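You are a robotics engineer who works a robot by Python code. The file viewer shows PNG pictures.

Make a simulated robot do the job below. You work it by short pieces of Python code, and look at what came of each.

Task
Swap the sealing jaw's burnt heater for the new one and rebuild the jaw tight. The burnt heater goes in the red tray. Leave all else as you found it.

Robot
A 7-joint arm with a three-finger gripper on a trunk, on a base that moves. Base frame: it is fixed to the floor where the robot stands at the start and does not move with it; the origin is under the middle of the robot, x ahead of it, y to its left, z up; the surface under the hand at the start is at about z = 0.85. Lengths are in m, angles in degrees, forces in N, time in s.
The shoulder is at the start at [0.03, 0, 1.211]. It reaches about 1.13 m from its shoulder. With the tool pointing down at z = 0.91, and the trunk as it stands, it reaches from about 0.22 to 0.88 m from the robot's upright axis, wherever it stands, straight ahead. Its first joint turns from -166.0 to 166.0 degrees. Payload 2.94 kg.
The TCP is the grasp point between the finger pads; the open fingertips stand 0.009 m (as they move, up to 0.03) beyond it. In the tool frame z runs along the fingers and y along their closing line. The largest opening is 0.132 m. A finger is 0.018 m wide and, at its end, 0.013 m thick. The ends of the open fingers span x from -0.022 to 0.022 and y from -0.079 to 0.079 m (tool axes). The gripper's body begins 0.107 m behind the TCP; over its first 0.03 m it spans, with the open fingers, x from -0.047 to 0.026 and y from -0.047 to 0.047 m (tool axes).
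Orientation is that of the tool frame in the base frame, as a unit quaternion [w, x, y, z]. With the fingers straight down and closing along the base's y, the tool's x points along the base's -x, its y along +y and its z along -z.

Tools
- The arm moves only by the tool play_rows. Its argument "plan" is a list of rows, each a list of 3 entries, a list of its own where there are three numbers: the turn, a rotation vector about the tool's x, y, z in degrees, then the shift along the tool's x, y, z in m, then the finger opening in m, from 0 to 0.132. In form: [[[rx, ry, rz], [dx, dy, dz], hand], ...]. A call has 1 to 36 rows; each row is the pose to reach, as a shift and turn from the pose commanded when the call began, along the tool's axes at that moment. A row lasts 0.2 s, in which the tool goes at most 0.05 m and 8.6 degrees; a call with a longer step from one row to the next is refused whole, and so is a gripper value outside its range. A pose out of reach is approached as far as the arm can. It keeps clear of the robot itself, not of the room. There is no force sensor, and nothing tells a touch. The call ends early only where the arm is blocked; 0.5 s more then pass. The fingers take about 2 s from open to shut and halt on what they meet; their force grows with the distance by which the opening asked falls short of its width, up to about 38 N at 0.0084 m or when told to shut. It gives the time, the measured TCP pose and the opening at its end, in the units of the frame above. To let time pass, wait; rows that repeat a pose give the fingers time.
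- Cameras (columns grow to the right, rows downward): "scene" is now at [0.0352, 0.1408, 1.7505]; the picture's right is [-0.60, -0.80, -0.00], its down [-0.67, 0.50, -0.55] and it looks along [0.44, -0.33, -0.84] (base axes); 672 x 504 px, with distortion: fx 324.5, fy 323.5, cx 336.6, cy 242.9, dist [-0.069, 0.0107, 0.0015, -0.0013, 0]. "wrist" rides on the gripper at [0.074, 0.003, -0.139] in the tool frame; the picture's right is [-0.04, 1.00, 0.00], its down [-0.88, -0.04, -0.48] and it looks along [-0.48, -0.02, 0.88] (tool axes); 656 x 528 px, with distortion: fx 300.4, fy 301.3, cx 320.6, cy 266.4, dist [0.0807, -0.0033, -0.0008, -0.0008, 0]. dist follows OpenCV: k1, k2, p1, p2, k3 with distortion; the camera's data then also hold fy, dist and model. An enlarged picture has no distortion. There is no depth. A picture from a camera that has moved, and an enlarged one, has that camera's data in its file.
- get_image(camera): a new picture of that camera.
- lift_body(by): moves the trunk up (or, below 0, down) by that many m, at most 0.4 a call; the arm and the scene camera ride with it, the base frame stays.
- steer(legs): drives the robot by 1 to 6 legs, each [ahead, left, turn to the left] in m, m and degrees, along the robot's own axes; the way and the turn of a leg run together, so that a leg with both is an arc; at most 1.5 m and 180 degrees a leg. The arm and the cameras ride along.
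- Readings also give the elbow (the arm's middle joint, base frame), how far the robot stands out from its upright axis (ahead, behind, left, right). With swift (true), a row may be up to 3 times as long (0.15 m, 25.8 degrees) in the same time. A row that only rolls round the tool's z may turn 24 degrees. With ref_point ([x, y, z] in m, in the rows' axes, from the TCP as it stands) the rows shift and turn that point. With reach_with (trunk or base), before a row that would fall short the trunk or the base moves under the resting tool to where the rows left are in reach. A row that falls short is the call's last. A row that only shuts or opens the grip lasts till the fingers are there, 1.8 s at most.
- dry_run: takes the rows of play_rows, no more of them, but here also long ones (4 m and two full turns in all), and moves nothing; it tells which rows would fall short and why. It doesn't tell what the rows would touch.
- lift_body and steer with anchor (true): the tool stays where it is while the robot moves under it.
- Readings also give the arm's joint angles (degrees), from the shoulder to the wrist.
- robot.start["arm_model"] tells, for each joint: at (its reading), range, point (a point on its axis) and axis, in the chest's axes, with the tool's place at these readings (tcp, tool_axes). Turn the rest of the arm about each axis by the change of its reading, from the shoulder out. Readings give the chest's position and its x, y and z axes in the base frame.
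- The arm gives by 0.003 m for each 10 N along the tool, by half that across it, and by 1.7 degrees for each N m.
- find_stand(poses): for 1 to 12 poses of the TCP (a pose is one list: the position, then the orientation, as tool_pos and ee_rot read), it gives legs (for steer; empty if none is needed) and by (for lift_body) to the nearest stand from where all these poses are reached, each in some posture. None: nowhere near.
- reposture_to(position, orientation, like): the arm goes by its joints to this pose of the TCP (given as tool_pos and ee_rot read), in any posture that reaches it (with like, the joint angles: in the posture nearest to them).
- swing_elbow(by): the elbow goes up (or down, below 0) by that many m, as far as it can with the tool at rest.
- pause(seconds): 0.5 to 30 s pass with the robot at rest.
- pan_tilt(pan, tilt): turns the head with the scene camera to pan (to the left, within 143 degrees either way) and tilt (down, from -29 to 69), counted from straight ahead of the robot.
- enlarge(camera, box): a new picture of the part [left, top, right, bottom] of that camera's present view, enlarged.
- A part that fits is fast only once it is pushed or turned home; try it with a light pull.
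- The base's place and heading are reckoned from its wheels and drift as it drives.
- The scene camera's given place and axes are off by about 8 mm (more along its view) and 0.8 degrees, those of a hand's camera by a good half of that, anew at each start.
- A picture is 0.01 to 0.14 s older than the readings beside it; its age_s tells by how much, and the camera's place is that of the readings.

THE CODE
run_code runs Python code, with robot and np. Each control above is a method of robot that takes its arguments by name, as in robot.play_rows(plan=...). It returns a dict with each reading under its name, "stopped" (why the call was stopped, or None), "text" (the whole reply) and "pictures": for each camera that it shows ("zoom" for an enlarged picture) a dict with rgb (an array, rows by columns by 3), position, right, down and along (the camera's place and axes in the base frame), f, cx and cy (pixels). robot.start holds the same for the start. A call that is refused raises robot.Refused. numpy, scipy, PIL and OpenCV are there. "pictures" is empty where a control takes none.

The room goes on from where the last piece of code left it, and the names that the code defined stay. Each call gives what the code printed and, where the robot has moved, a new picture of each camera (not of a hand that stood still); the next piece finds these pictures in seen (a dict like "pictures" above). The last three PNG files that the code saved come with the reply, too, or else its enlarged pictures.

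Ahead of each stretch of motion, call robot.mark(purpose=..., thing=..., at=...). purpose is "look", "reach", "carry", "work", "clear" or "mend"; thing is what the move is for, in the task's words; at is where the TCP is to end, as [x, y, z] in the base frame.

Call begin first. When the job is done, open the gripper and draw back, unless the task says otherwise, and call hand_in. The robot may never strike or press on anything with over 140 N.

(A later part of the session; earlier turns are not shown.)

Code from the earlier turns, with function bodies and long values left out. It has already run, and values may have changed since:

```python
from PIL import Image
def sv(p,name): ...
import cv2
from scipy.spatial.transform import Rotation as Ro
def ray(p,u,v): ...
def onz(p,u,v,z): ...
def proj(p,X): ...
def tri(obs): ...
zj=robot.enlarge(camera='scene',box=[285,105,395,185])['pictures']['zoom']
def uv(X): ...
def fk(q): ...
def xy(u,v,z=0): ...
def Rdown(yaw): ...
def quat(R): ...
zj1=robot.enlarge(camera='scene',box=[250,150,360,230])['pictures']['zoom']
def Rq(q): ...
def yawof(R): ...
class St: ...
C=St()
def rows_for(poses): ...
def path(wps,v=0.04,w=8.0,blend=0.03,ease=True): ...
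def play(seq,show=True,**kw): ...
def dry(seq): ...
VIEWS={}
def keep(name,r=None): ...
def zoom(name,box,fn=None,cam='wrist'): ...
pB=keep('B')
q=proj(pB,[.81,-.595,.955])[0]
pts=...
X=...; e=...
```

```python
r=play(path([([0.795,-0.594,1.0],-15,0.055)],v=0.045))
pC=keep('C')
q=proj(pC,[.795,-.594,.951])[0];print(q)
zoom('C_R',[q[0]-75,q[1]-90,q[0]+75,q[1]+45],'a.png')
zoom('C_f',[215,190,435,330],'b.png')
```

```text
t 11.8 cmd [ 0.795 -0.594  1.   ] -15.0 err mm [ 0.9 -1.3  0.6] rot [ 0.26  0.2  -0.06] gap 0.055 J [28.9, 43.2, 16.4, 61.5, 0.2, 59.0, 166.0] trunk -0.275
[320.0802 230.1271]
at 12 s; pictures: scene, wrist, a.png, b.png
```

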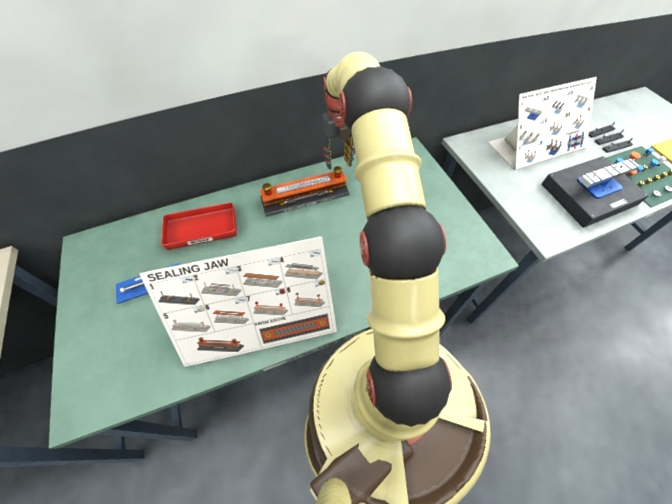

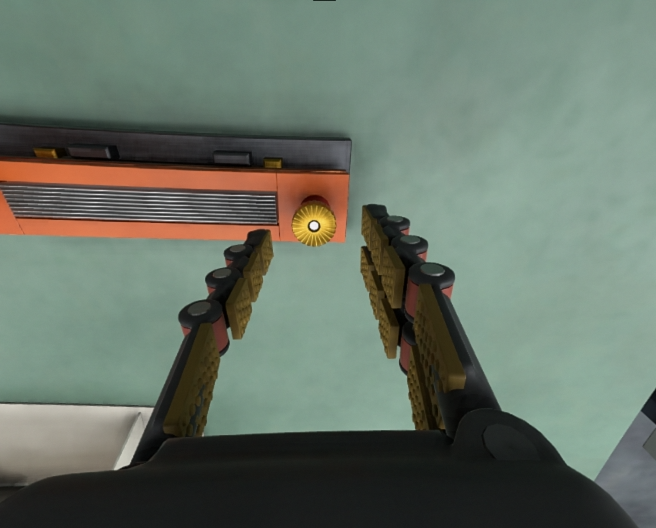

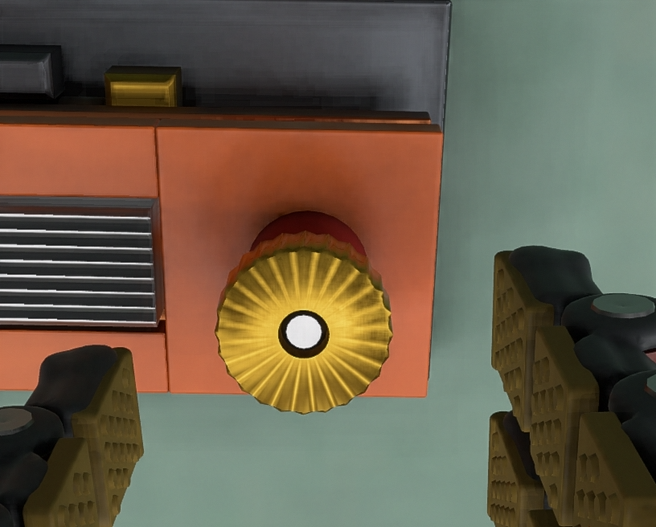

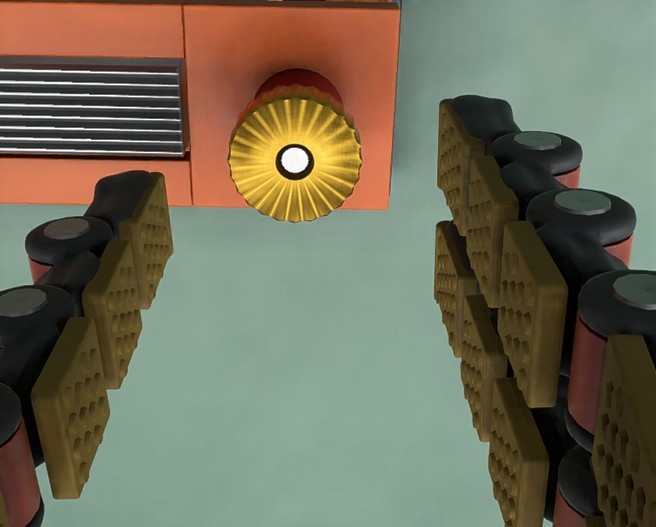

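```python
zoom('C_L',[0,115,150,245],'a.png');zoom('C_M',[190,120,365,250],'b.png')
from scipy.optimize import least_squares
def rel(p):  # camera in tool frame by the readings
    Rc=np.stack([p['right'],p['down'],p['along']],1)
    return p['tR'].T@(p['position']-p['tp']),p['tR'].T@Rc
for n in 'ABC': print(rel(VIEWS[n]))
```

```text
(array([ 0.0746,  0.0025, -0.1391]), array([[-0.0424, -0.8791, -0.4748],
       [ 0.999 , -0.0353, -0.0237],
       [ 0.004 , -0.4753,  0.8798]]))
(array([ 0.0735,  0.0019, -0.1379]), array([[-0.0433, -0.8795, -0.4738],
       [ 0.9991, -0.0377, -0.0214],
       [ 0.001 , -0.4743,  0.8804]]))
(array([ 0.074 ,  0.0032, -0.1394]), array([[-0.0441, -0.8779, -0.4768],
       [ 0.999 , -0.038 , -0.0226],
       [ 0.0019, -0.4773,  0.8787]]))
at 12 s; pictures: a.png, b.png
```

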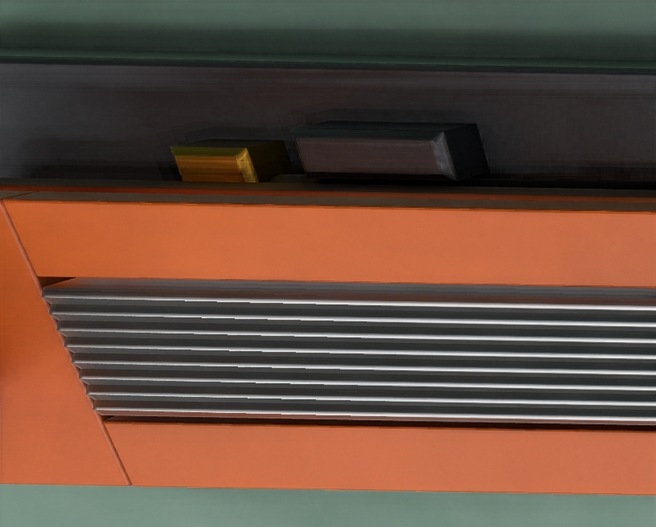

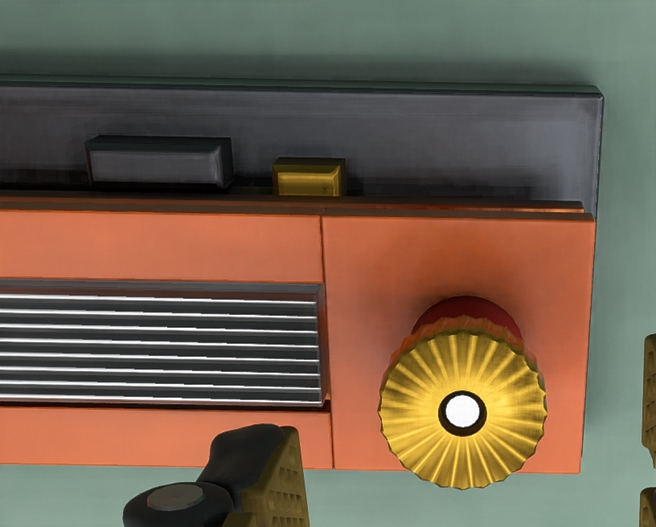

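```python
OBS={'studR':[('A_R',232,436.5),('B_R',233,327),('C_R',303,331)],
'gFR':[('A_R',78,252),('B_R',95,395),('C_R',426,397)],
'gBR':[('A_R',153,481),('B_R',367,386),('C_R',442,133)],
'seamFR':[('A_R',346,194),('B_R',77,120),('C_R',169,392)],
'seamBR':[('A_R',402,428),('B_R',374,109),('C_R',156,127)],
'bFR':[('A_R',57,90),('B_R',31,337)],
'bBR':[('B_R',419,325),('C_M',603,96)],
'seamFL':[('A_L',165,265),('C_L',131,485)],
'seamBL':[('A_L',146,522),('C_L',1,199)],
}
# fingertip pad corners: (view,u,v,x,side)
FO=[('A_f1',421,122,0.009,-1),('A_f1',465,293,-0.009,-1),('A_f2',266,79,0.022,1),('A_f2',246,205,0.004,1),('A_f2',237,261,-0.004,1),('A_f2',219,370,-0.022,1),
    ('B_f1',341,100,0.009,-1),('B_f1',366,261,-0.009,-1),('B_R',468,272,0.022,1),('B_R',460,404,0.004,1),('B_R',456,466,-0.004,1),
    ('C_f',163,173,0.009,-1),('C_f',173,251,-0.009,-1),('C_f',440,100,0.022,1),('C_f',437,184,0.004,1),('C_f',436,222,-0.004,1),('C_f',434,299,-0.022,1)]
TC0=np.array([0.074,0.0026,-0.1388]);RC0=Ro.from_matrix(np.mean([rel(VIEWS[n])[1] for n in 'ABC'],0)).as_matrix()
def camR(p): return Ro.from_matrix(np.stack([p['right'],p['down'],p['along']],1)).as_matrix()
def cor(p,d,dv=None):
    R=camR(p);q=dict(p);pos=p['position']+R@d[:3];R2=R@Ro.from_rotvec(d[3:6]).as_matrix()
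    if dv is not None: pos=pos+dv[:3];R2=Ro.from_rotvec(dv[3:]).as_matrix()@R2
    q['position']=pos;q['right'],q['down'],q['along']=R2.T;return q
def toolcam(p,d):
    q=dict(p);q['position']=TC0+RC0@d[:3];q['right'],q['down'],q['along']=(RC0@Ro.from_rotvec(d[3:6]).as_matrix()).T;return q
def fit(OBS,useF=True,sp=0.0003,sr=0.05):
    names=list(OBS);vs=sorted({a.split('_')[0] for o in OBS.values() for a,_,_ in o})
    X0=np.array([tri([(VIEWS[a],u,v) for a,u,v in OBS[n]])[0] for n in names])
    x0=np.r_[np.zeros(6),np.zeros(6*len(vs)),X0.ravel(),[.009,.025,.028]]
    def res(x):
        d=x[:6];dv=x[6:6+6*len(vs)].reshape(-1,6);X=x[6+6*len(vs):-3].reshape(-1,3);zt_=dict(zip('ABC',x[-3:]));o=[]
        for n,Xi in zip(names,X):
            for a,u,v in OBS[n]: o+=list((proj(cor(VIEWS[a],d,dv[vs.index(a.split('_')[0])]),Xi)[0]-[u,v])/1.5)
        if useF:
            for a,u,v,xx,sd in FO: o+=list((proj(toolcam(VIEWS[a],d),[xx,sd*VIEWS[a]['gap']/2,zt_[a[0]]])[0]-[u,v])/8)
            o+=[(x[-3]-.009)/.001]
        else: o+=list(x[-3:])
        o+=list(d[:3]/.005)+list(d[3:]/np.radians(.5))+list((dv[:,:3]/sp).ravel())+list((dv[:,3:]/np.radians(sr)).ravel())
        return np.array(o)
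    s_=least_squares(res,x0,x_scale=1e-3)
    cov=np.linalg.pinv(s_.jac.T@s_.jac);sd=np.sqrt(np.diag(cov))
    print('cost',s_.cost,'d',s_.x[:3]*1e3,np.degrees(s_.x[3:6]),'sd',sd[:3]*1e3,np.degrees(sd[3:6]),'tips',s_.x[-3:])
    print('tool-frame shift',RC0@s_.x[:3]*1e3)
    X=s_.x[6+6*len(vs):-3].reshape(-1,3);SD=sd[6+6*len(vs):-3].reshape(-1,3)
    for n,Xi,sdi in zip(names,X,SD): print(n,Xi,np.round(sdi*1e3,1))
    return s_.x[:6],dict(zip(names,X)),s_
d0,X0,s0=fit(OBS,False);d1,X1,s1=fit(OBS,True)
for a,u,v,xx,sd in FO:
    o,dd=ray(toolcam(VIEWS[a],d0),u,v);print(a,xx,sd,(o+dd*(xx-o[0])/dd[0])*1e3,(o+dd*(sd*VIEWS[a]['gap']/2-o[1])/dd[1])*1e3)
```

```text
cost 2.4687573330895454 d [2.3506 1.8427 0.8627] [ 0.232   0.1628 -0.1717] sd [0.9411 2.7252 4.4529] [0.2437 0.2335 0.3552] tips [ 0.  0. -0.]
tool-frame shift [-2.1311  2.2607 -0.1123]
studR [ 0.7974 -0.5934  0.9509] [0.4 0.4 5.7]
gFR [ 0.7647 -0.6082  0.917 ] [0.4 0.4 6. ]
gBR [ 0.8146 -0.6247  0.9177] [0.7 0.6 6.1]
seamFR [ 0.7813 -0.5589  0.9176] [0.4 0.6 5.9]
seamBR [ 0.8309 -0.5754  0.9174] [0.8 0.6 6. ]
bFR [ 0.7469 -0.6068  0.8702] [0.5 0.5 6.5]
bBR [ 0.8294 -0.6344  0.8694] [1.  0.9 6.8]
seamFL [ 0.8409 -0.3786  0.9173] [1.7 2.7 5.9]
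seamBL [ 0.891  -0.3949  0.9171] [2.  2.6 5.9]
cost 5.583444938254734 d [ 2.6029  0.4278 -1.55  ] [ 0.0942  0.21   -0.1046] sd [0.5448 0.903  1.1664] [0.2335 0.1396 0.2063] tips [0.0091 0.0273 0.0296]
tool-frame shift [ 0.2478  2.6197 -1.561 ]
studR [ 0.7981 -0.5936  0.9487] [0.3 0.3 1.6]
gFR [ 0.7647 -0.6085  0.9145] [0.3 0.3 1.9]
gBR [ 0.8156 -0.6254  0.915 ] [0.4 0.4 2. ]
seamFR [ 0.7817 -0.5584  0.915 ] [0.3 0.4 1.8]
seamBR [ 0.8322 -0.5753  0.9148] [0.4 0.4 1.9]
bFR [ 0.7468 -0.6071  0.8671] [0.4 0.5 2.5]
bBR [ 0.8305 -0.6354  0.8662] [0.5 0.6 3.1]
seamFL [ 0.8425 -0.3754  0.9149] [1.  1.3 1.8]
seamBL [ 0.8934 -0.3919  0.9145] [1.1 1.3 1.8]
A_f1 0.009 -1 [  9.     -64.5173   6.0897] [  7.6111 -66.05     9.2931]
A_f1 -0.009 -1 [ -9.     -64.9386   6.8796] [-10.2876 -66.05     9.201 ]
A_f2 0.022 1 [22.     62.2849  3.3739] [18.7303 66.05   12.703 ]
A_f2 0.004 1 [ 4.     63.5122  6.4984] [ 1.0633 66.05   12.7903]
A_f2 -0.004 1 [-4.     63.4047  6.3083] [-7.4282 66.05   12.8701]
A_f2 -0.022 1 [-22.      63.9595   8.0133] [-25.3205  66.05    13.2105]
B_f1 0.009 -1 [  9.     -36.8798  23.6456] [  7.9906 -37.55    26.2556]
B_f1 -0.009 -1 [ -9.     -37.2376  25.0336] [ -9.6  -37.55  26.25]
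B_R 0.022 1 [22.     35.4282 21.5854] [18.5385 37.55   32.726 ]
B_R 0.004 1 [ 4.     36.066  25.3399] [ 0.7724 37.55   33.1512]
B_R -0.004 1 [-4.     35.8061 24.3365] [-8.2756 37.55   33.5364]
C_f 0.009 -1 [  9.     -27.2224  25.65  ] [  8.456 -27.5    27.074]
C_f -0.009 -1 [ -9.     -27.6559  28.04  ] [ -8.6123 -27.5     27.2395]
C_f 0.022 1 [22.     25.7724 23.7463] [17.88   27.5    37.1845]
C_f 0.004 1 [ 4.     26.0725 27.2458] [-0.5674 27.5    38.4279]
C_f -0.004 1 [-4.     26.0177 26.8223] [-9.3156 27.5    38.4342]
C_f -0.022 1 [-22.      26.0896  27.3553] [-28.2364  27.5     38.4017]
at 12 s; pictures: none, as the robot has not moved
```

```python
D=d1
def V(n): return cor(VIEWS[n],D)
def circ(cn,rad,n=48):
    a=np.linspace(0,2*np.pi,n+1);return np.array(cn)+np.stack([rad*np.cos(a),rad*np.sin(a),0*a],1)
def overlay(n,curves,fn,scale=1,cam=None):
    p=cam or V(n);im=cv2.resize(p['rgb'],None,fx=scale,fy=scale,interpolation=cv2.INTER_CUBIC).copy()
    cols=[(0,255,255),(255,0,255),(0,255,0),(255,255,255),(0,80,255),(255,255,0)]
    for i,cv_ in enumerate(curves):
        q=(proj(p,cv_)+.5)*scale-.5
        cv2.polylines(im,[np.round(q*16).astype(np.int32)],False,cols[i%6],1,cv2.LINE_AA,4)
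    Image.fromarray(im).save(fn)
def vert(n,u,v,P):  # height at which the ray passes the vertical through P
    o,d=ray(V(n),u,v);t=(P[:2]-o[:2])@d[:2]/(d[:2]@d[:2]);X=o+t*d;return round(X[2],4),round(np.linalg.norm(X[:2]-P[:2])*1e3,1)
sR=X1['studR'];sL=onz(V('A_L'),449,429,sR[2]);print('sL',sL,np.linalg.norm(sL-sR),np.degrees(np.arctan2(*(sL-sR)[[1,0]])))
gFL=onz(V('A_L'),474,197,.9148);print('gFL',gFL,np.linalg.norm(gFL-X1['gFR']),np.degrees(np.arctan2(*(gFL-X1['gFR'])[[1,0]])))
print('guard bottom',vert('A_L',444,187,gFL),vert('A_R',81,239,X1['gFR']),vert('C_R',439,125,X1['gBR']))
bFL=onz(V('A_L'),323,51,.8668);print(bFL,'base bottom',vert('A_L',268,38,bFL),vert('A_R',65,63,X1['bFR']),vert('C_M',596,86,X1['bBR']))
cuFR,e=tri([(V('A_R'),97,209),(V('B_R'),97,0)]) if 0 else (None,None)
for z in [.885,.888,.891,.894]:
    a=onz(V('A_R'),97,209,z);b=onz(V('C_R'),431,120,z);cL=onz(V('A_L'),360,179,z)
    ex=(sL-sR)/np.linalg.norm(sL-sR);ey=np.array([ex[1],-ex[0],0]);J=(sL+sR)/2
    print(z,[(round((k-J)@ex*1e3,1),round((k-J)@ey*1e3,1)) for k in (a,b,cL)],vert('A_R',101,197,a),vert('A_L',337,171,cL))
print('guard',[(round((k-J)@ex*1e3,1),round((k-J)@ey*1e3,1)) for k in (X1['gFR'],X1['gBR'],gFL,X1['bFR'],X1['bBR'],bFL)])
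def cyl(P,rad,*zs): return [circ([P[0],P[1],z],rad) for z in zs]
overlay('A_L',cyl(sL,.016,.951,.939)+cyl(sL,.0125,.9148,.937),'a.png',1.5)
overlay('A_R',cyl(sR,.016,.951,.939)+cyl(sR,.0125,.9148,.937),'b.png',1.5)
overlay('C_R',cyl(sR,.016,.951,.939)+cyl(sR,.0125,.9148,.937),'c.png',1.5)
```

```text
sL [ 0.8768 -0.3568  0.9487] 0.24946823447450267 71.60757373692556
gFL [ 0.8596 -0.3251  0.9148] 0.2988267845500908 71.50068895645137
guard bottom (np.float64(0.9076), np.float64(0.2)) (np.float64(0.9083), np.float64(0.2)) (np.float64(0.9101), np.float64(0.3))
[ 0.8438 -0.3158  0.8668] base bottom (np.float64(0.85), np.float64(0.3)) (np.float64(0.8501), np.float64(0.3)) (np.float64(0.8501), np.float64(0.2))
0.885 [(np.float64(-149.6), np.float64(-22.9)), (np.float64(-150.3), np.float64(22.7)), (np.float64(150.7), np.float64(-22.7))] (np.float64(0.8786), np.float64(0.2)) (np.float64(0.8784), np.float64(0.2))
0.888 [(np.float64(-148.9), np.float64(-24.1)), (np.float64(-150.0), np.float64(23.3)), (np.float64(148.5), np.float64(-23.9))] (np.float64(0.8816), np.float64(0.2)) (np.float64(0.8815), np.float64(0.2))
0.891 [(np.float64(-148.2), np.float64(-25.3)), (np.float64(-149.8), np.float64(23.8)), (np.float64(146.3), np.float64(-25.1))] (np.float64(0.8847), np.float64(0.2)) (np.float64(0.8845), np.float64(0.2))
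0.894 [(np.float64(-147.6), np.float64(-26.5)), (np.float64(-149.5), np.float64(24.4)), (np.float64(144.1), np.float64(-26.3))] (np.float64(0.8878), np.float64(0.2)) (np.float64(0.8876), np.float64(0.2))
guard [(np.float64(-149.5), np.float64(-26.9)), (np.float64(-149.4), np.float64(26.6)), (np.float64(149.4), np.float64(-26.4)), (np.float64(-153.7), np.float64(-44.4)), (np.float64(-154.2), np.float64(44.0)), (np.float64(153.2), np.float64(-44.2))]
at 12 s; pictures: a.png, b.png, c.png
```

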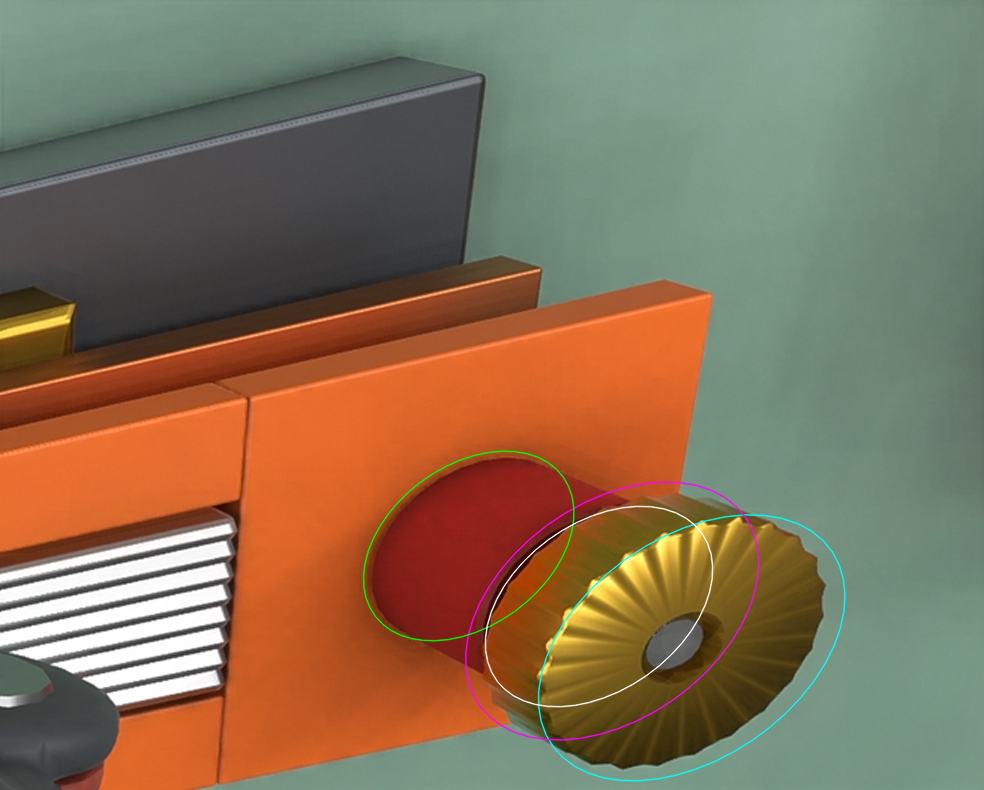

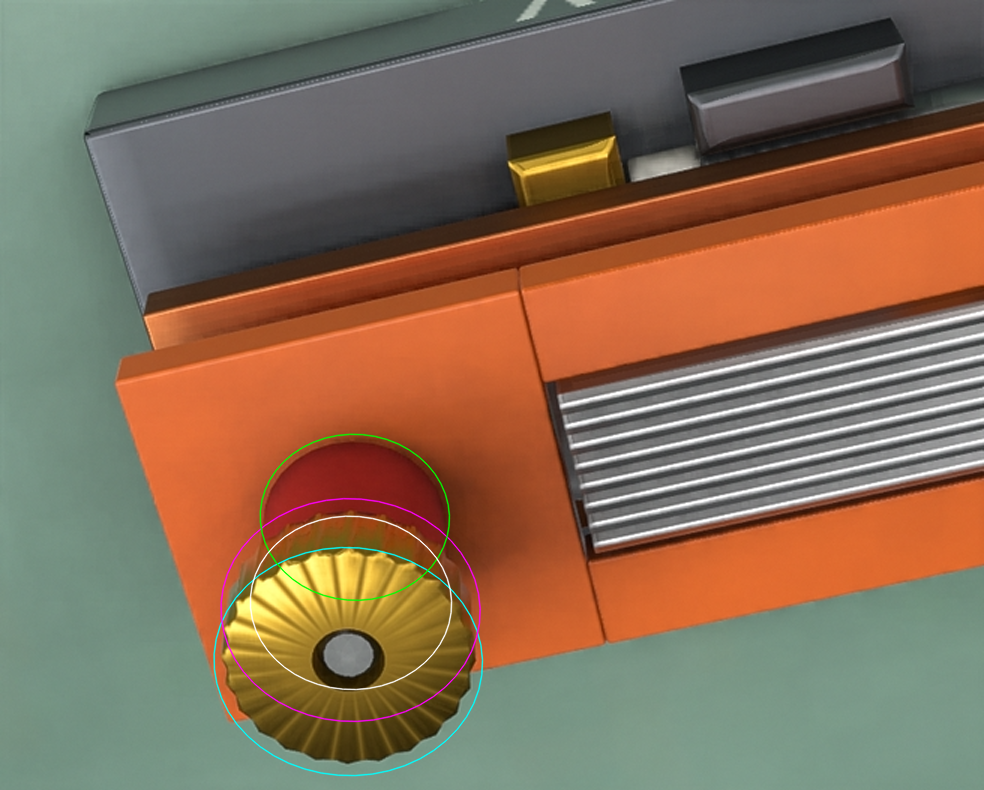

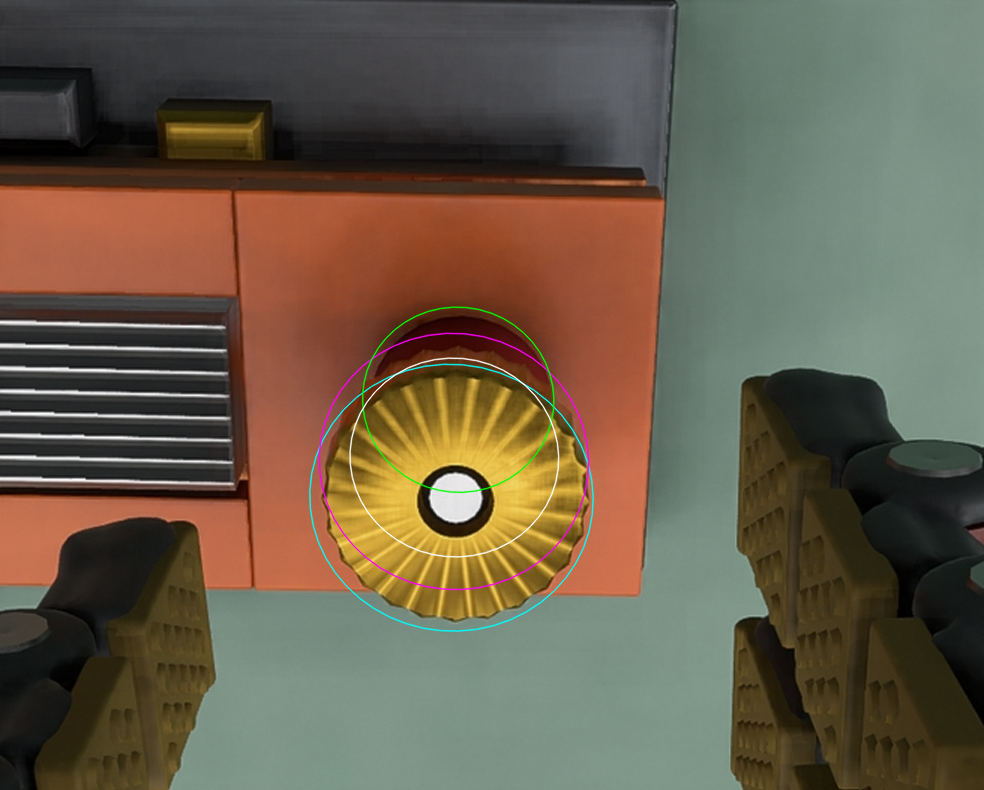

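```python
def campose(p):
    Rt=camR(p)@RC0.T;return p['position']-Rt@TC0,Rt
for n in 'ABC':
    p=VIEWS[n];t,Rt=campose(p)
    print(n,(t-p['cp'])*1e3,Ro.from_matrix(Rt@p['cR'].T).as_rotvec(degrees=True),'|',(p['tp']-p['cp'])*1e3,Ro.from_matrix(p['tR']@p['cR'].T).as_rotvec(degrees=True))
print(C.last['text'])
for i in range(3):
    r_=robot.get_image(camera='wrist');print(r_['text'],r_['pictures']['wrist']['position'],r_['pictures']['wrist']['along'])
```

```text
A [1.9066 0.079  0.0273] [0.0384 0.0424 0.0343] | [ 2.6  0.  -0.2] [ 0.1107 -0.0297 -0.0178]
B [ 0.2468 -0.8786 -0.4954] [ 0.1498 -0.0318 -0.0745] | [ 0.8 -0.7  0.5] [ 0.0928  0.0674 -0.0717]
C [ 0.4854 -1.7595  1.3877] [ 0.2648  0.3107 -0.1096] | [ 0.9 -1.3  0.6] [ 0.2572  0.1974 -0.0605]
clock: 11.8
tool_pos: [0.7959, -0.5953, 1.0006]
ee_rot: [-0.002, 0.991, -0.131, -0.002]
finger_gap: 0.055
joint angles: [28.9, 43.2, 16.4, 61.5, 0.2, 59.0, 166.0]
elbow: [0.4614, -0.413, 1.4517]
joints allow a turn about the tool's z of: [0.0, -330.0]
trunk travel left (down, up): [-0.275, 0.265]
robot x, y, heading: [0.1112, -0.2331, 0.3]
stands out: [0.781, 0.29, 0.27, 0.421]
chest position: [0.1174, -0.2371, 1.2093]
chest axes: [[1.0, -0.0018, -0.0058], [0.0018, 1.0, 0.002], [0.0058, -0.002, 1.0]]
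head pan, tilt: [-36.9, 56.5]
taken [ 0.867  -0.6182  1.1397] [-0.4576  0.1497 -0.8765]
taken [ 0.867  -0.6182  1.1397] [-0.4576  0.1497 -0.8765]
taken [ 0.867  -0.6182  1.1397] [-0.4576  0.1497 -0.8765]
at 12 s; pictures: none, as the robot has not moved
```

```python
def inhand(n,u,v,depth):
    o,d=ray(toolcam(VIEWS[n],D),u,v);return o+d*(depth-o[2])/d[2]
t=inhand('C_R',303,331,1.0008-0.9487);print(t, C.p+Ro.from_rotvec([.2,.2,0],degrees=True).as_matrix()@C.R@t)
OFF=np.array([0.0006,-0.0012,0.0006])
print(sR-OFF)
```

```text
[ 0.0023 -0.0023  0.0521] [ 0.7976 -0.5922  0.9479]
[ 0.7975 -0.5924  0.9481]
at 12 s; pictures: none, as the robot has not moved
```

```python
cR=np.array([0.7975,-0.5923]);cL=(sL-OFF)[:2]
def P(xy_,z): return np.array([xy_[0],xy_[1],z])
ZN=0.9708
robot.mark(purpose='reach',thing='right knurled nut',at=list(map(float,P(cR,ZN))))
r=play(path([(P(cR,ZN),-15,0.042)],v=0.012)+[(P(cR,ZN),-15,0.0)])
keep('N0');zoom('N0_z',[255,195,385,300],'a.png')
```

```text
t 13.7 cmd [ 0.7975 -0.5923  0.9708] -15 err mm [ 0.3 -1.1  0.8] rot [ 0.13  0.1  -0.17] gap 0.0277 J [28.7, 44.7, 17.4, 61.4, 0.2, 56.4, 166.3] trunk -0.275
at 14 s; pictures: scene, wrist, a.png
```

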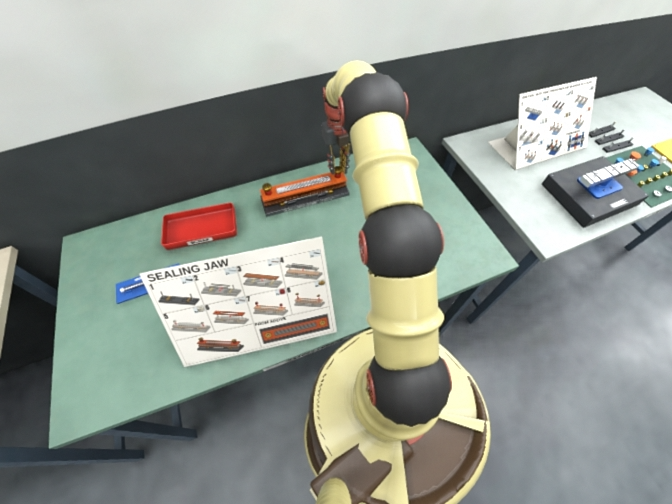

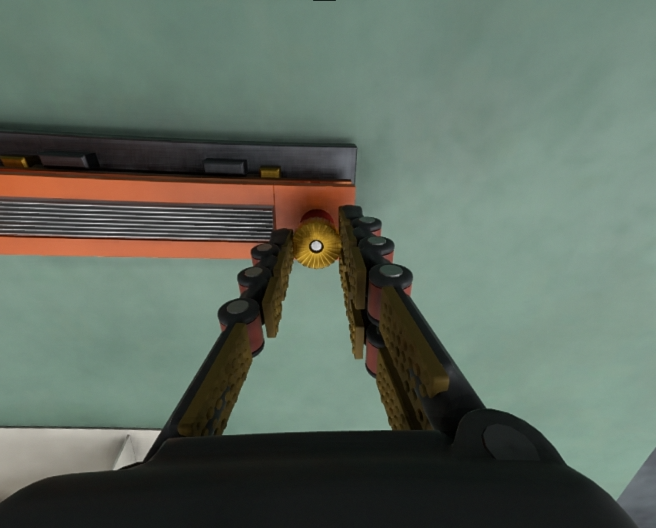

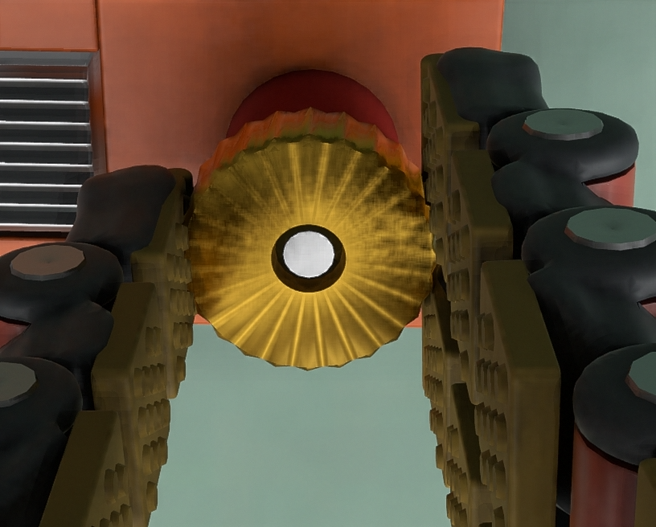

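```python
print(inhand('N0_z',309,254,0.9716-0.9487))
robot.mark(purpose='work',thing='right knurled nut',at=list(map(float,P(cR,ZN))))
r=play([(P(cR,ZN),y,0.0) for y in [-10,0,15,35,55,75]])
keep('N1');zoom('N1_z',[255,195,385,300],'a.png')
print(inhand('N1_z',309,254,0.9716-0.9487))
```

```text
[ 0.0004 -0.0003  0.0229]
t 15.4 cmd [ 0.7975 -0.5923  0.9708] 75 err mm [ 1.8 -2.   0.9] rot [-0.23  0.11  0.05] gap 0.0277 J [28.5, 44.5, 17.7, 61.1, -0.3, 56.2, 76.5] trunk -0.275
[ 0.0004 -0.0003  0.0229]
at 15 s; pictures: scene, wrist, a.png
```

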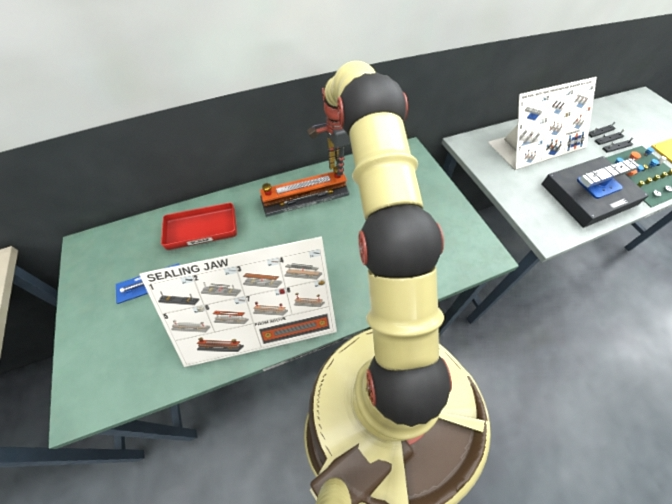

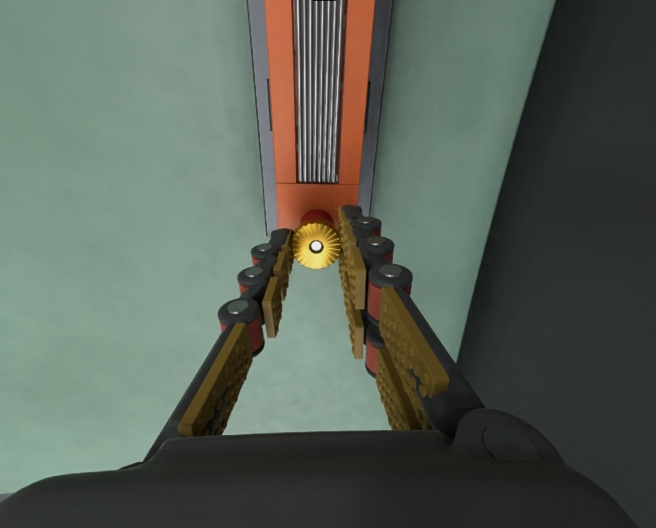

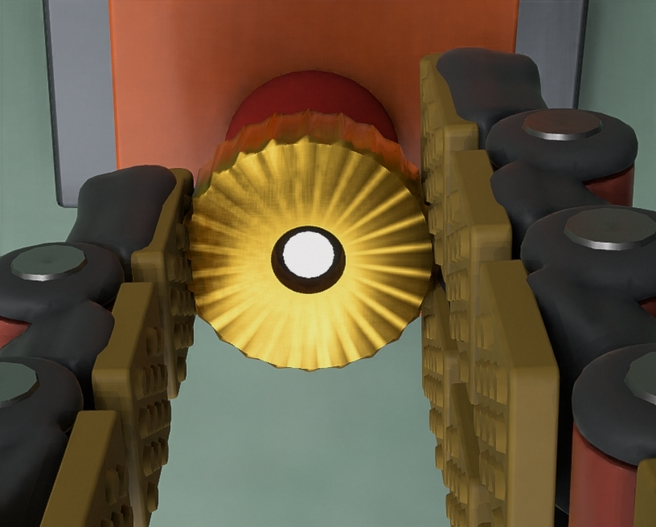

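```python
def roll(xy_,y1,z1,g,step=23.5):
    y0=C.yaw;z0=C.p[2];n=int(np.ceil(abs(y1-y0)/step+0.5))
    w=np.ones(n);w[0]=w[-1]=0.75;f=np.cumsum(w)/w.sum()
    return [(P(xy_,z0+(z1-z0)*k),y0+(y1-y0)*k,g) for k in f]
try:
    r=play(roll(cR,318,ZN+0.001,0.0))
except robot.Refused as e:
    print('refused',e); r=play(roll(cR,318,ZN,0.0))
keep('N2');zoom('N2_z',[255,195,385,300],'a.png')
```

```text
t 18.0 cmd [ 0.7975 -0.5923  0.9718] 318.0 err mm [ 1.4 -1.1  0.6] rot [ 0.15  0.07 -0.05] gap 0.0277 J [28.6, 44.3, 18.3, 60.6, 0.1, 56.6, -166.8] trunk -0.275
at 18 s; pictures: scene, wrist, a.png
```

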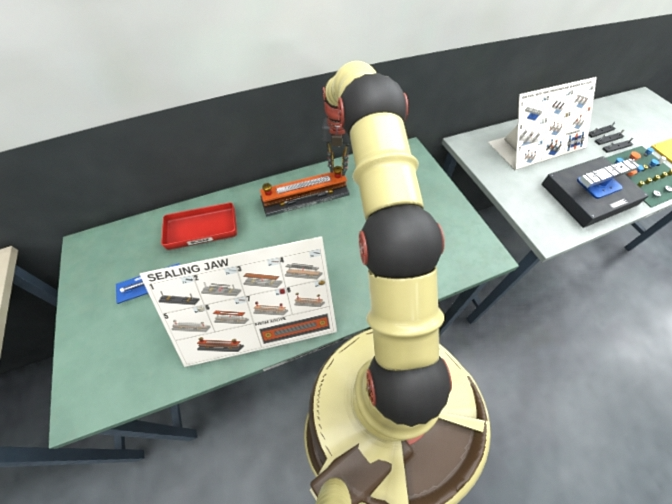

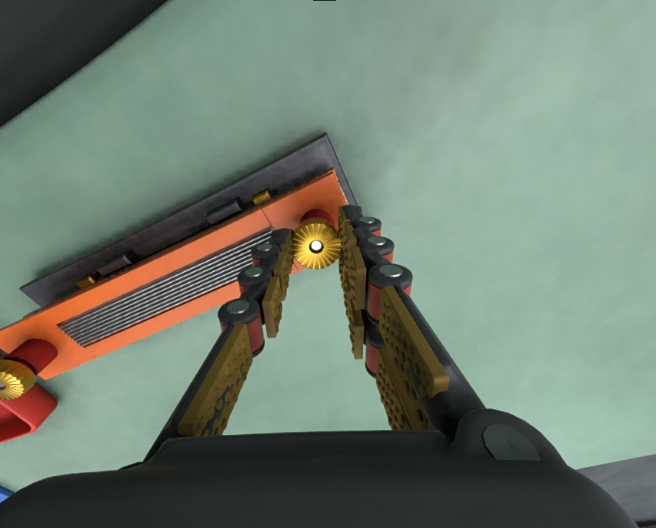

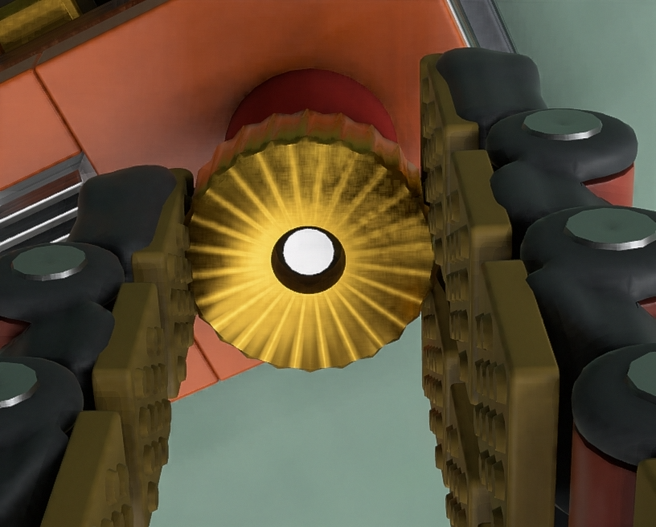

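```python
BOX=[255,195,385,300]
def stroke(xy_,ya,yb,z0,z1,go=0.039):
    seq=[(C.p.copy(),C.yaw,go)]
    seq+=roll(xy_,ya,z0,go)
    seq+=[(P(xy_,z0),ya,0.0)]
    play(seq,show=False)
    return play(roll(xy_,yb,z1,0.0))
r=stroke(cR,-15,318,ZN+0.0013,ZN+0.0026+0.002)
keep('N3');zoom('N3_z',BOX,'a.png')
```

```text
t 26.9 cmd [ 0.7975 -0.5923  0.9754] 318.0 err mm [ 1.1 -0.9 -3.2] rot [-0.04 -0.11  0.16] gap 0.0277 J [28.7, 43.3, 19.7, 60.3, 0.3, 56.3, -167.1] trunk -0.275
at 27 s; pictures: scene, wrist, a.png
```

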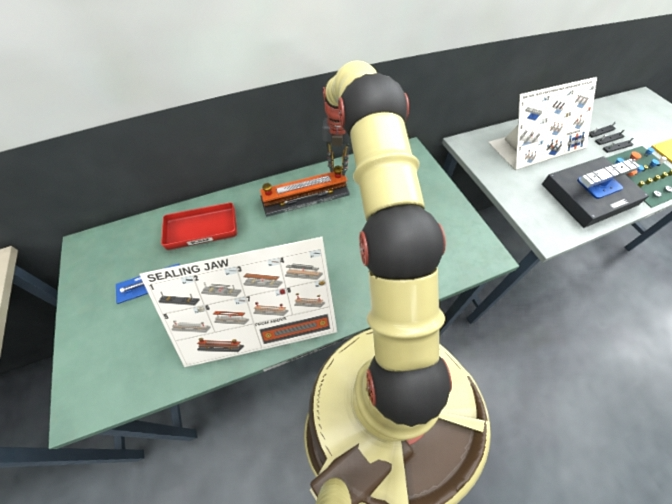

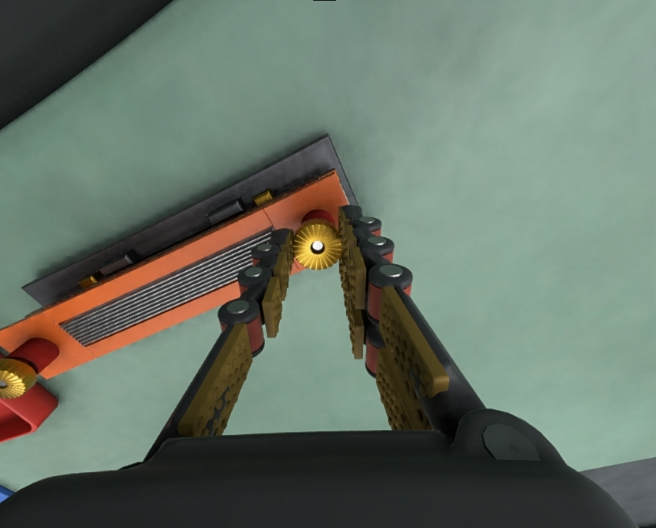

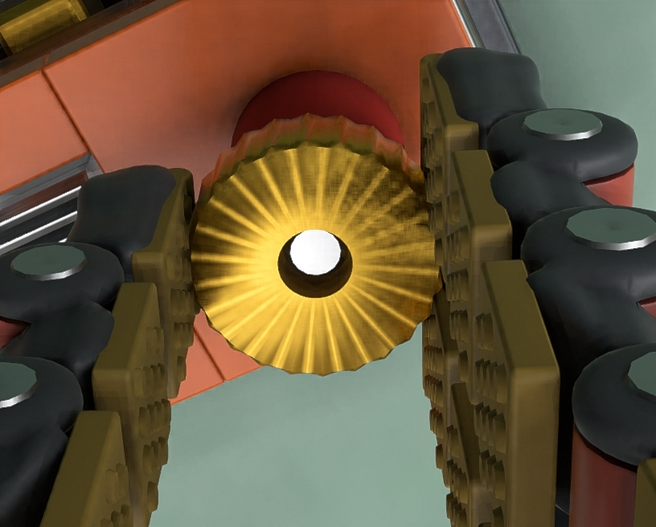

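```python
def gauge(p):
    im=p['rgb'].astype(int);sub=im[200:330,260:370]
    mn=sub.min(2);mx=sub.max(2)
    white=((mn>110)&(mx-mn<40)).astype(np.uint8)
    dark=((mx<75)).astype(np.uint8)
    both=cv2.morphologyEx(white|dark,cv2.MORPH_CLOSE,np.ones((5,5),np.uint8))
    n,l,st,ce=cv2.connectedComponentsWithStats(both);k=1+np.argmax(st[1:,4])
    w=white*(l==k);ys,xs=np.nonzero(w)
    hb=st[k,1]+st[k,3]+200
    return dict(hole=np.round(ce[k]+[260,200],1),hb=hb,sb=(ys.max()+201 if len(ys) else None),area=len(ys))
for n in ['N0_z','N1_z','N2_z','N3_z']: print(gauge(VIEWS[n]))
DZ=0.001156
for k in (2,3):
    r=stroke(cR,-15,318,ZN+DZ*k,ZN+DZ*(k+1)+0.002)
    g=gauge(zoom('N%d_z'%(k+2),BOX,'ab'[k-2]+'.png'));print(g)
    if g['sb'] is None or g['hb']-g['sb']>14+4*(k+1)+4: break
```

```text
{'hole': array([308. , 257.9]), 'hb': np.int32(292), 'sb': np.int64(278), 'area': 1843}
{'hole': array([307.9, 259.3]), 'hb': np.int32(293), 'sb': np.int64(278), 'area': 1853}
{'hole': array([308. , 259.4]), 'hb': np.int32(293), 'sb': np.int64(275), 'area': 1840}
{'hole': array([314.8, 263.4]), 'hb': np.int32(297), 'sb': np.int64(275), 'area': 1805}
t 36.2 cmd [ 0.7975 -0.5923  0.9763] 318.0 err mm [ 2.5 -1.2 -2.3] rot [0.08 0.21 0.42] gap 0.0279 J [28.6, 44.1, 18.1, 60.8, 0.1, 56.7, -167.2] trunk -0.275
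{'hole': array([313.8, 265.9]), 'hb': np.int32(300), 'sb': np.int64(273), 'area': 1595}
t 44.8 cmd [ 0.7975 -0.5923  0.9774] 318.0 err mm [ 0.9 -0.2 -3.2] rot [ 0.26  0.02 -0.09] gap 0.0279 J [28.7, 43.4, 19.4, 60.1, 0.3, 56.9, -166.9] trunk -0.275
{'hole': array([311.3, 258.9]), 'hb': np.int32(293), 'sb': np.int64(260), 'area': 1334}
at 45 s; pictures: scene, wrist, a.png, b.png
```

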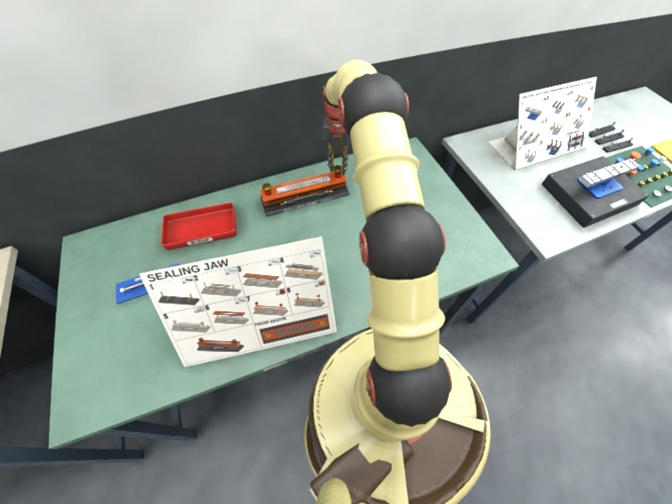

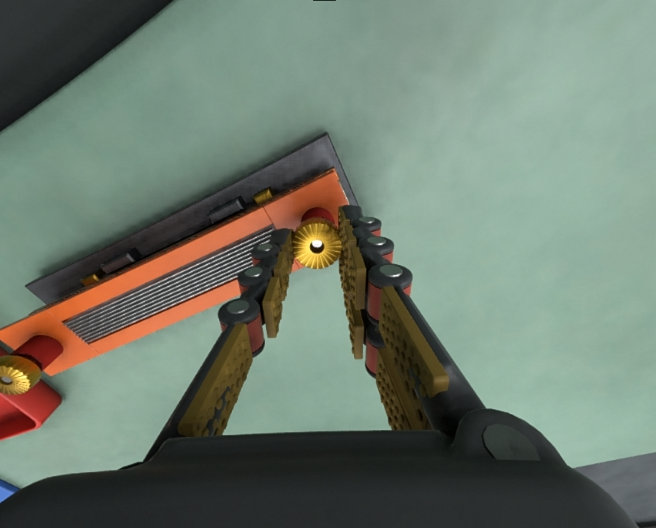

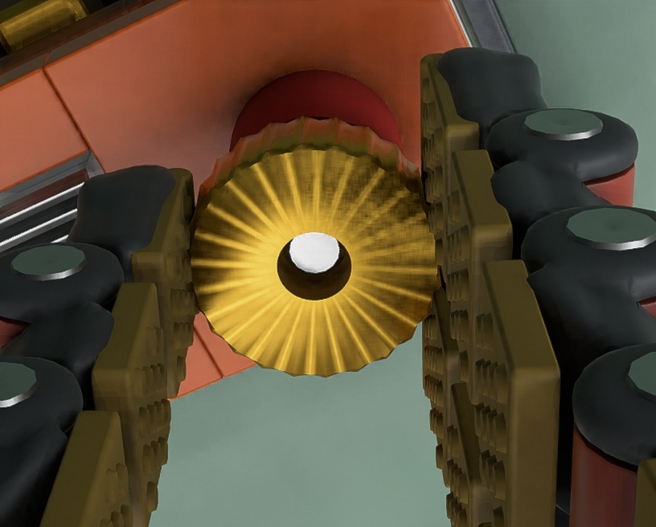

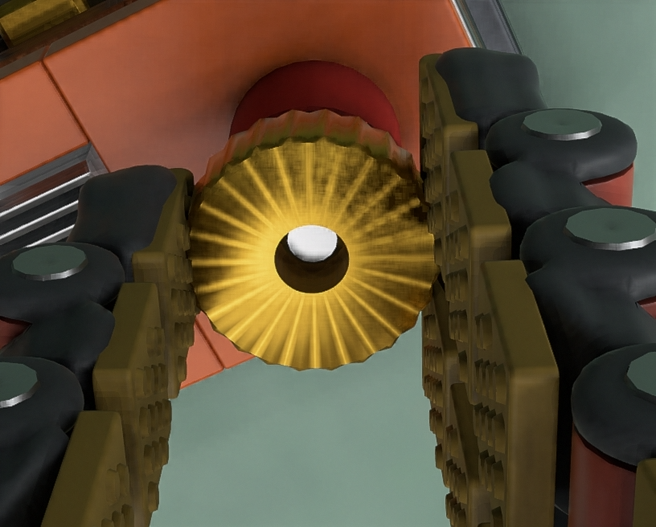

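```python
r=stroke(cR,-15,318,ZN+0.0050,ZN+0.0063+0.002)
print(gauge(zoom('N6_z',BOX,'a.png')))
```

```text
t 53.6 cmd [ 0.7975 -0.5923  0.9791] 318.0 err mm [ 1.2 -0.6 -0.3] rot [0.12 0.32 0.27] gap 0.0284 J [28.6, 43.2, 19.7, 59.4, 0.0, 57.6, -167.0] trunk -0.275
{'hole': array([315.3, 258.9]), 'hb': np.int32(293), 'sb': np.int64(238), 'area': 266}
at 54 s; pictures: scene, wrist, a.png
```

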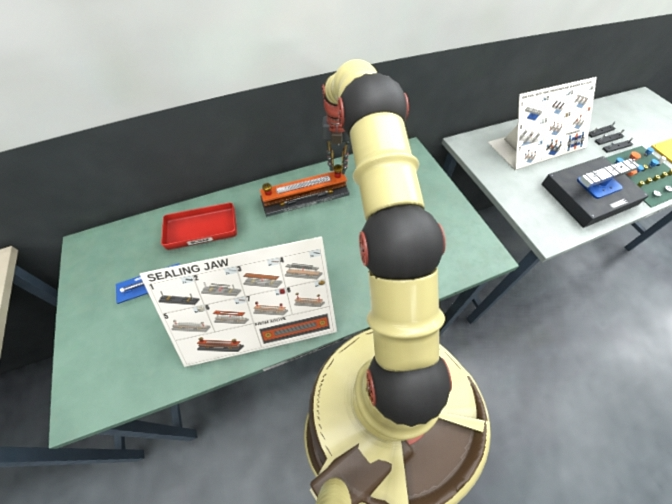

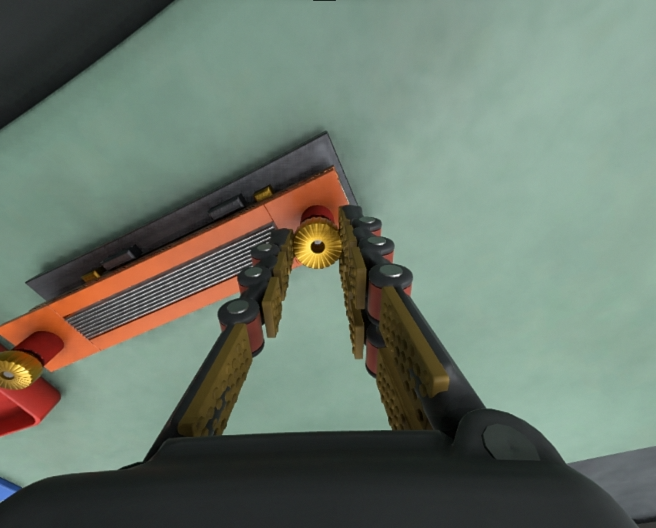

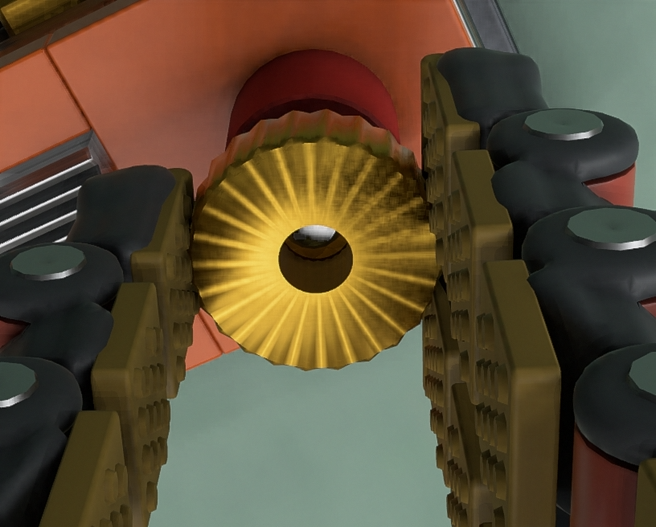

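```python
JC=(cR+cL)/2;JA=71.58
EX=np.array([np.cos(np.radians(JA)),np.sin(np.radians(JA))]);EY=np.array([EX[1],-EX[0]])
def jp(a,b): return JC+a*EX+b*EY
def jc(X): return np.array([(np.array(X[:2])-OFF[:2]-JC)@EX,(np.array(X[:2])-OFF[:2]-JC)@EY])
SP=dict(nutR=jp(-0.27,-0.05),redR=jp(-0.27,-0.12),whR=jp(-0.27,-0.19),nutL=jp(0.205,-0.10),redL=jp(0.14,-0.09),whL=jp(0.15,-0.165))
print(SP)
t=SP['nutR']
robot.mark(purpose='carry',thing='right knurled nut',at=list(map(float,P(t,0.8808))))
seq=path([(P(cR,0.995),318,0,0.015),(P(cR*0.35+t*0.65,0.99),240,0),(P(t,0.90),170,0),(P(t,0.8808),170,0,0.008)],w=18)
try: r=play(seq)
except robot.Refused as e: print(e)
print(gauge(zoom('P1_z',BOX,'a.png')))
```

```text
{'nutR': array([ 0.7041, -0.7143]), 'redR': array([ 0.6377, -0.6922]), 'whR': array([ 0.5713, -0.6701]), 'nutL': array([ 0.8068, -0.2479]), 'redL': array([ 0.7957, -0.3127]), 'whL': array([ 0.7277, -0.2795])}
row 3 steps farther than a row can; nothing moved
{'hole': array([315.3, 258.8]), 'hb': np.int32(292), 'sb': np.int64(238), 'area': 278}
at 54 s; pictures: scene, wrist, a.png
```

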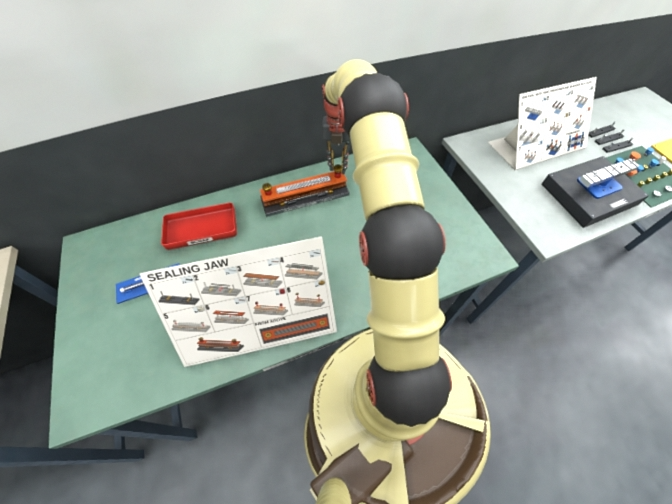

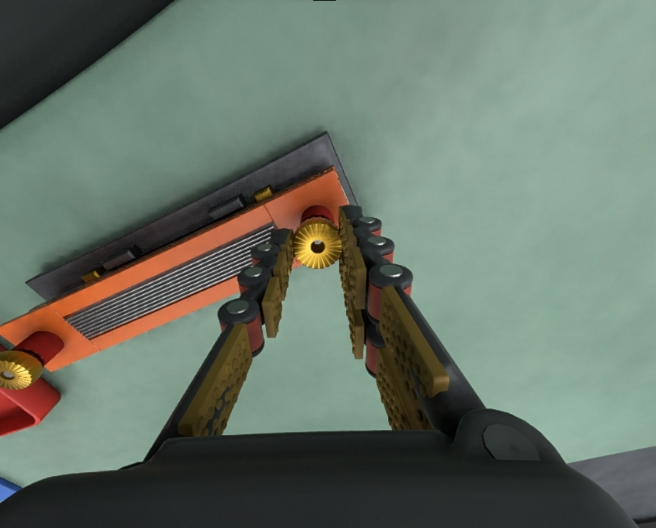

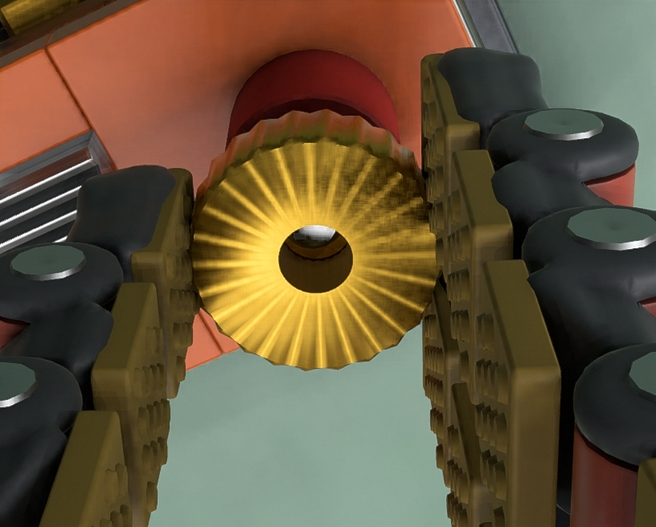

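```python
seq=path([(P(cR,0.995),305,0,0.015),(P(cR*0.35+t*0.65,0.99),255,0),(P(t,0.90),205,0),(P(t,0.8808),190,0,0.008)],w=8.4)
r=play(seq)
print(gauge(zoom('P1_z',BOX,'a.png')))
```

```text
t 57.6 cmd [ 0.7041 -0.7143  0.8808] 190.0 err mm [ 1.  -0.1  3.5] rot [0.11 0.01 0.1 ] gap 0.0284 J [40.4, 48.5, 22.9, 58.8, 0.2, 49.6, -50.8] trunk -0.275
{'hole': array([315.2, 258.8]), 'hb': np.int32(293), 'sb': None, 'area': 0}
at 58 s; pictures: scene, wrist, a.png
```

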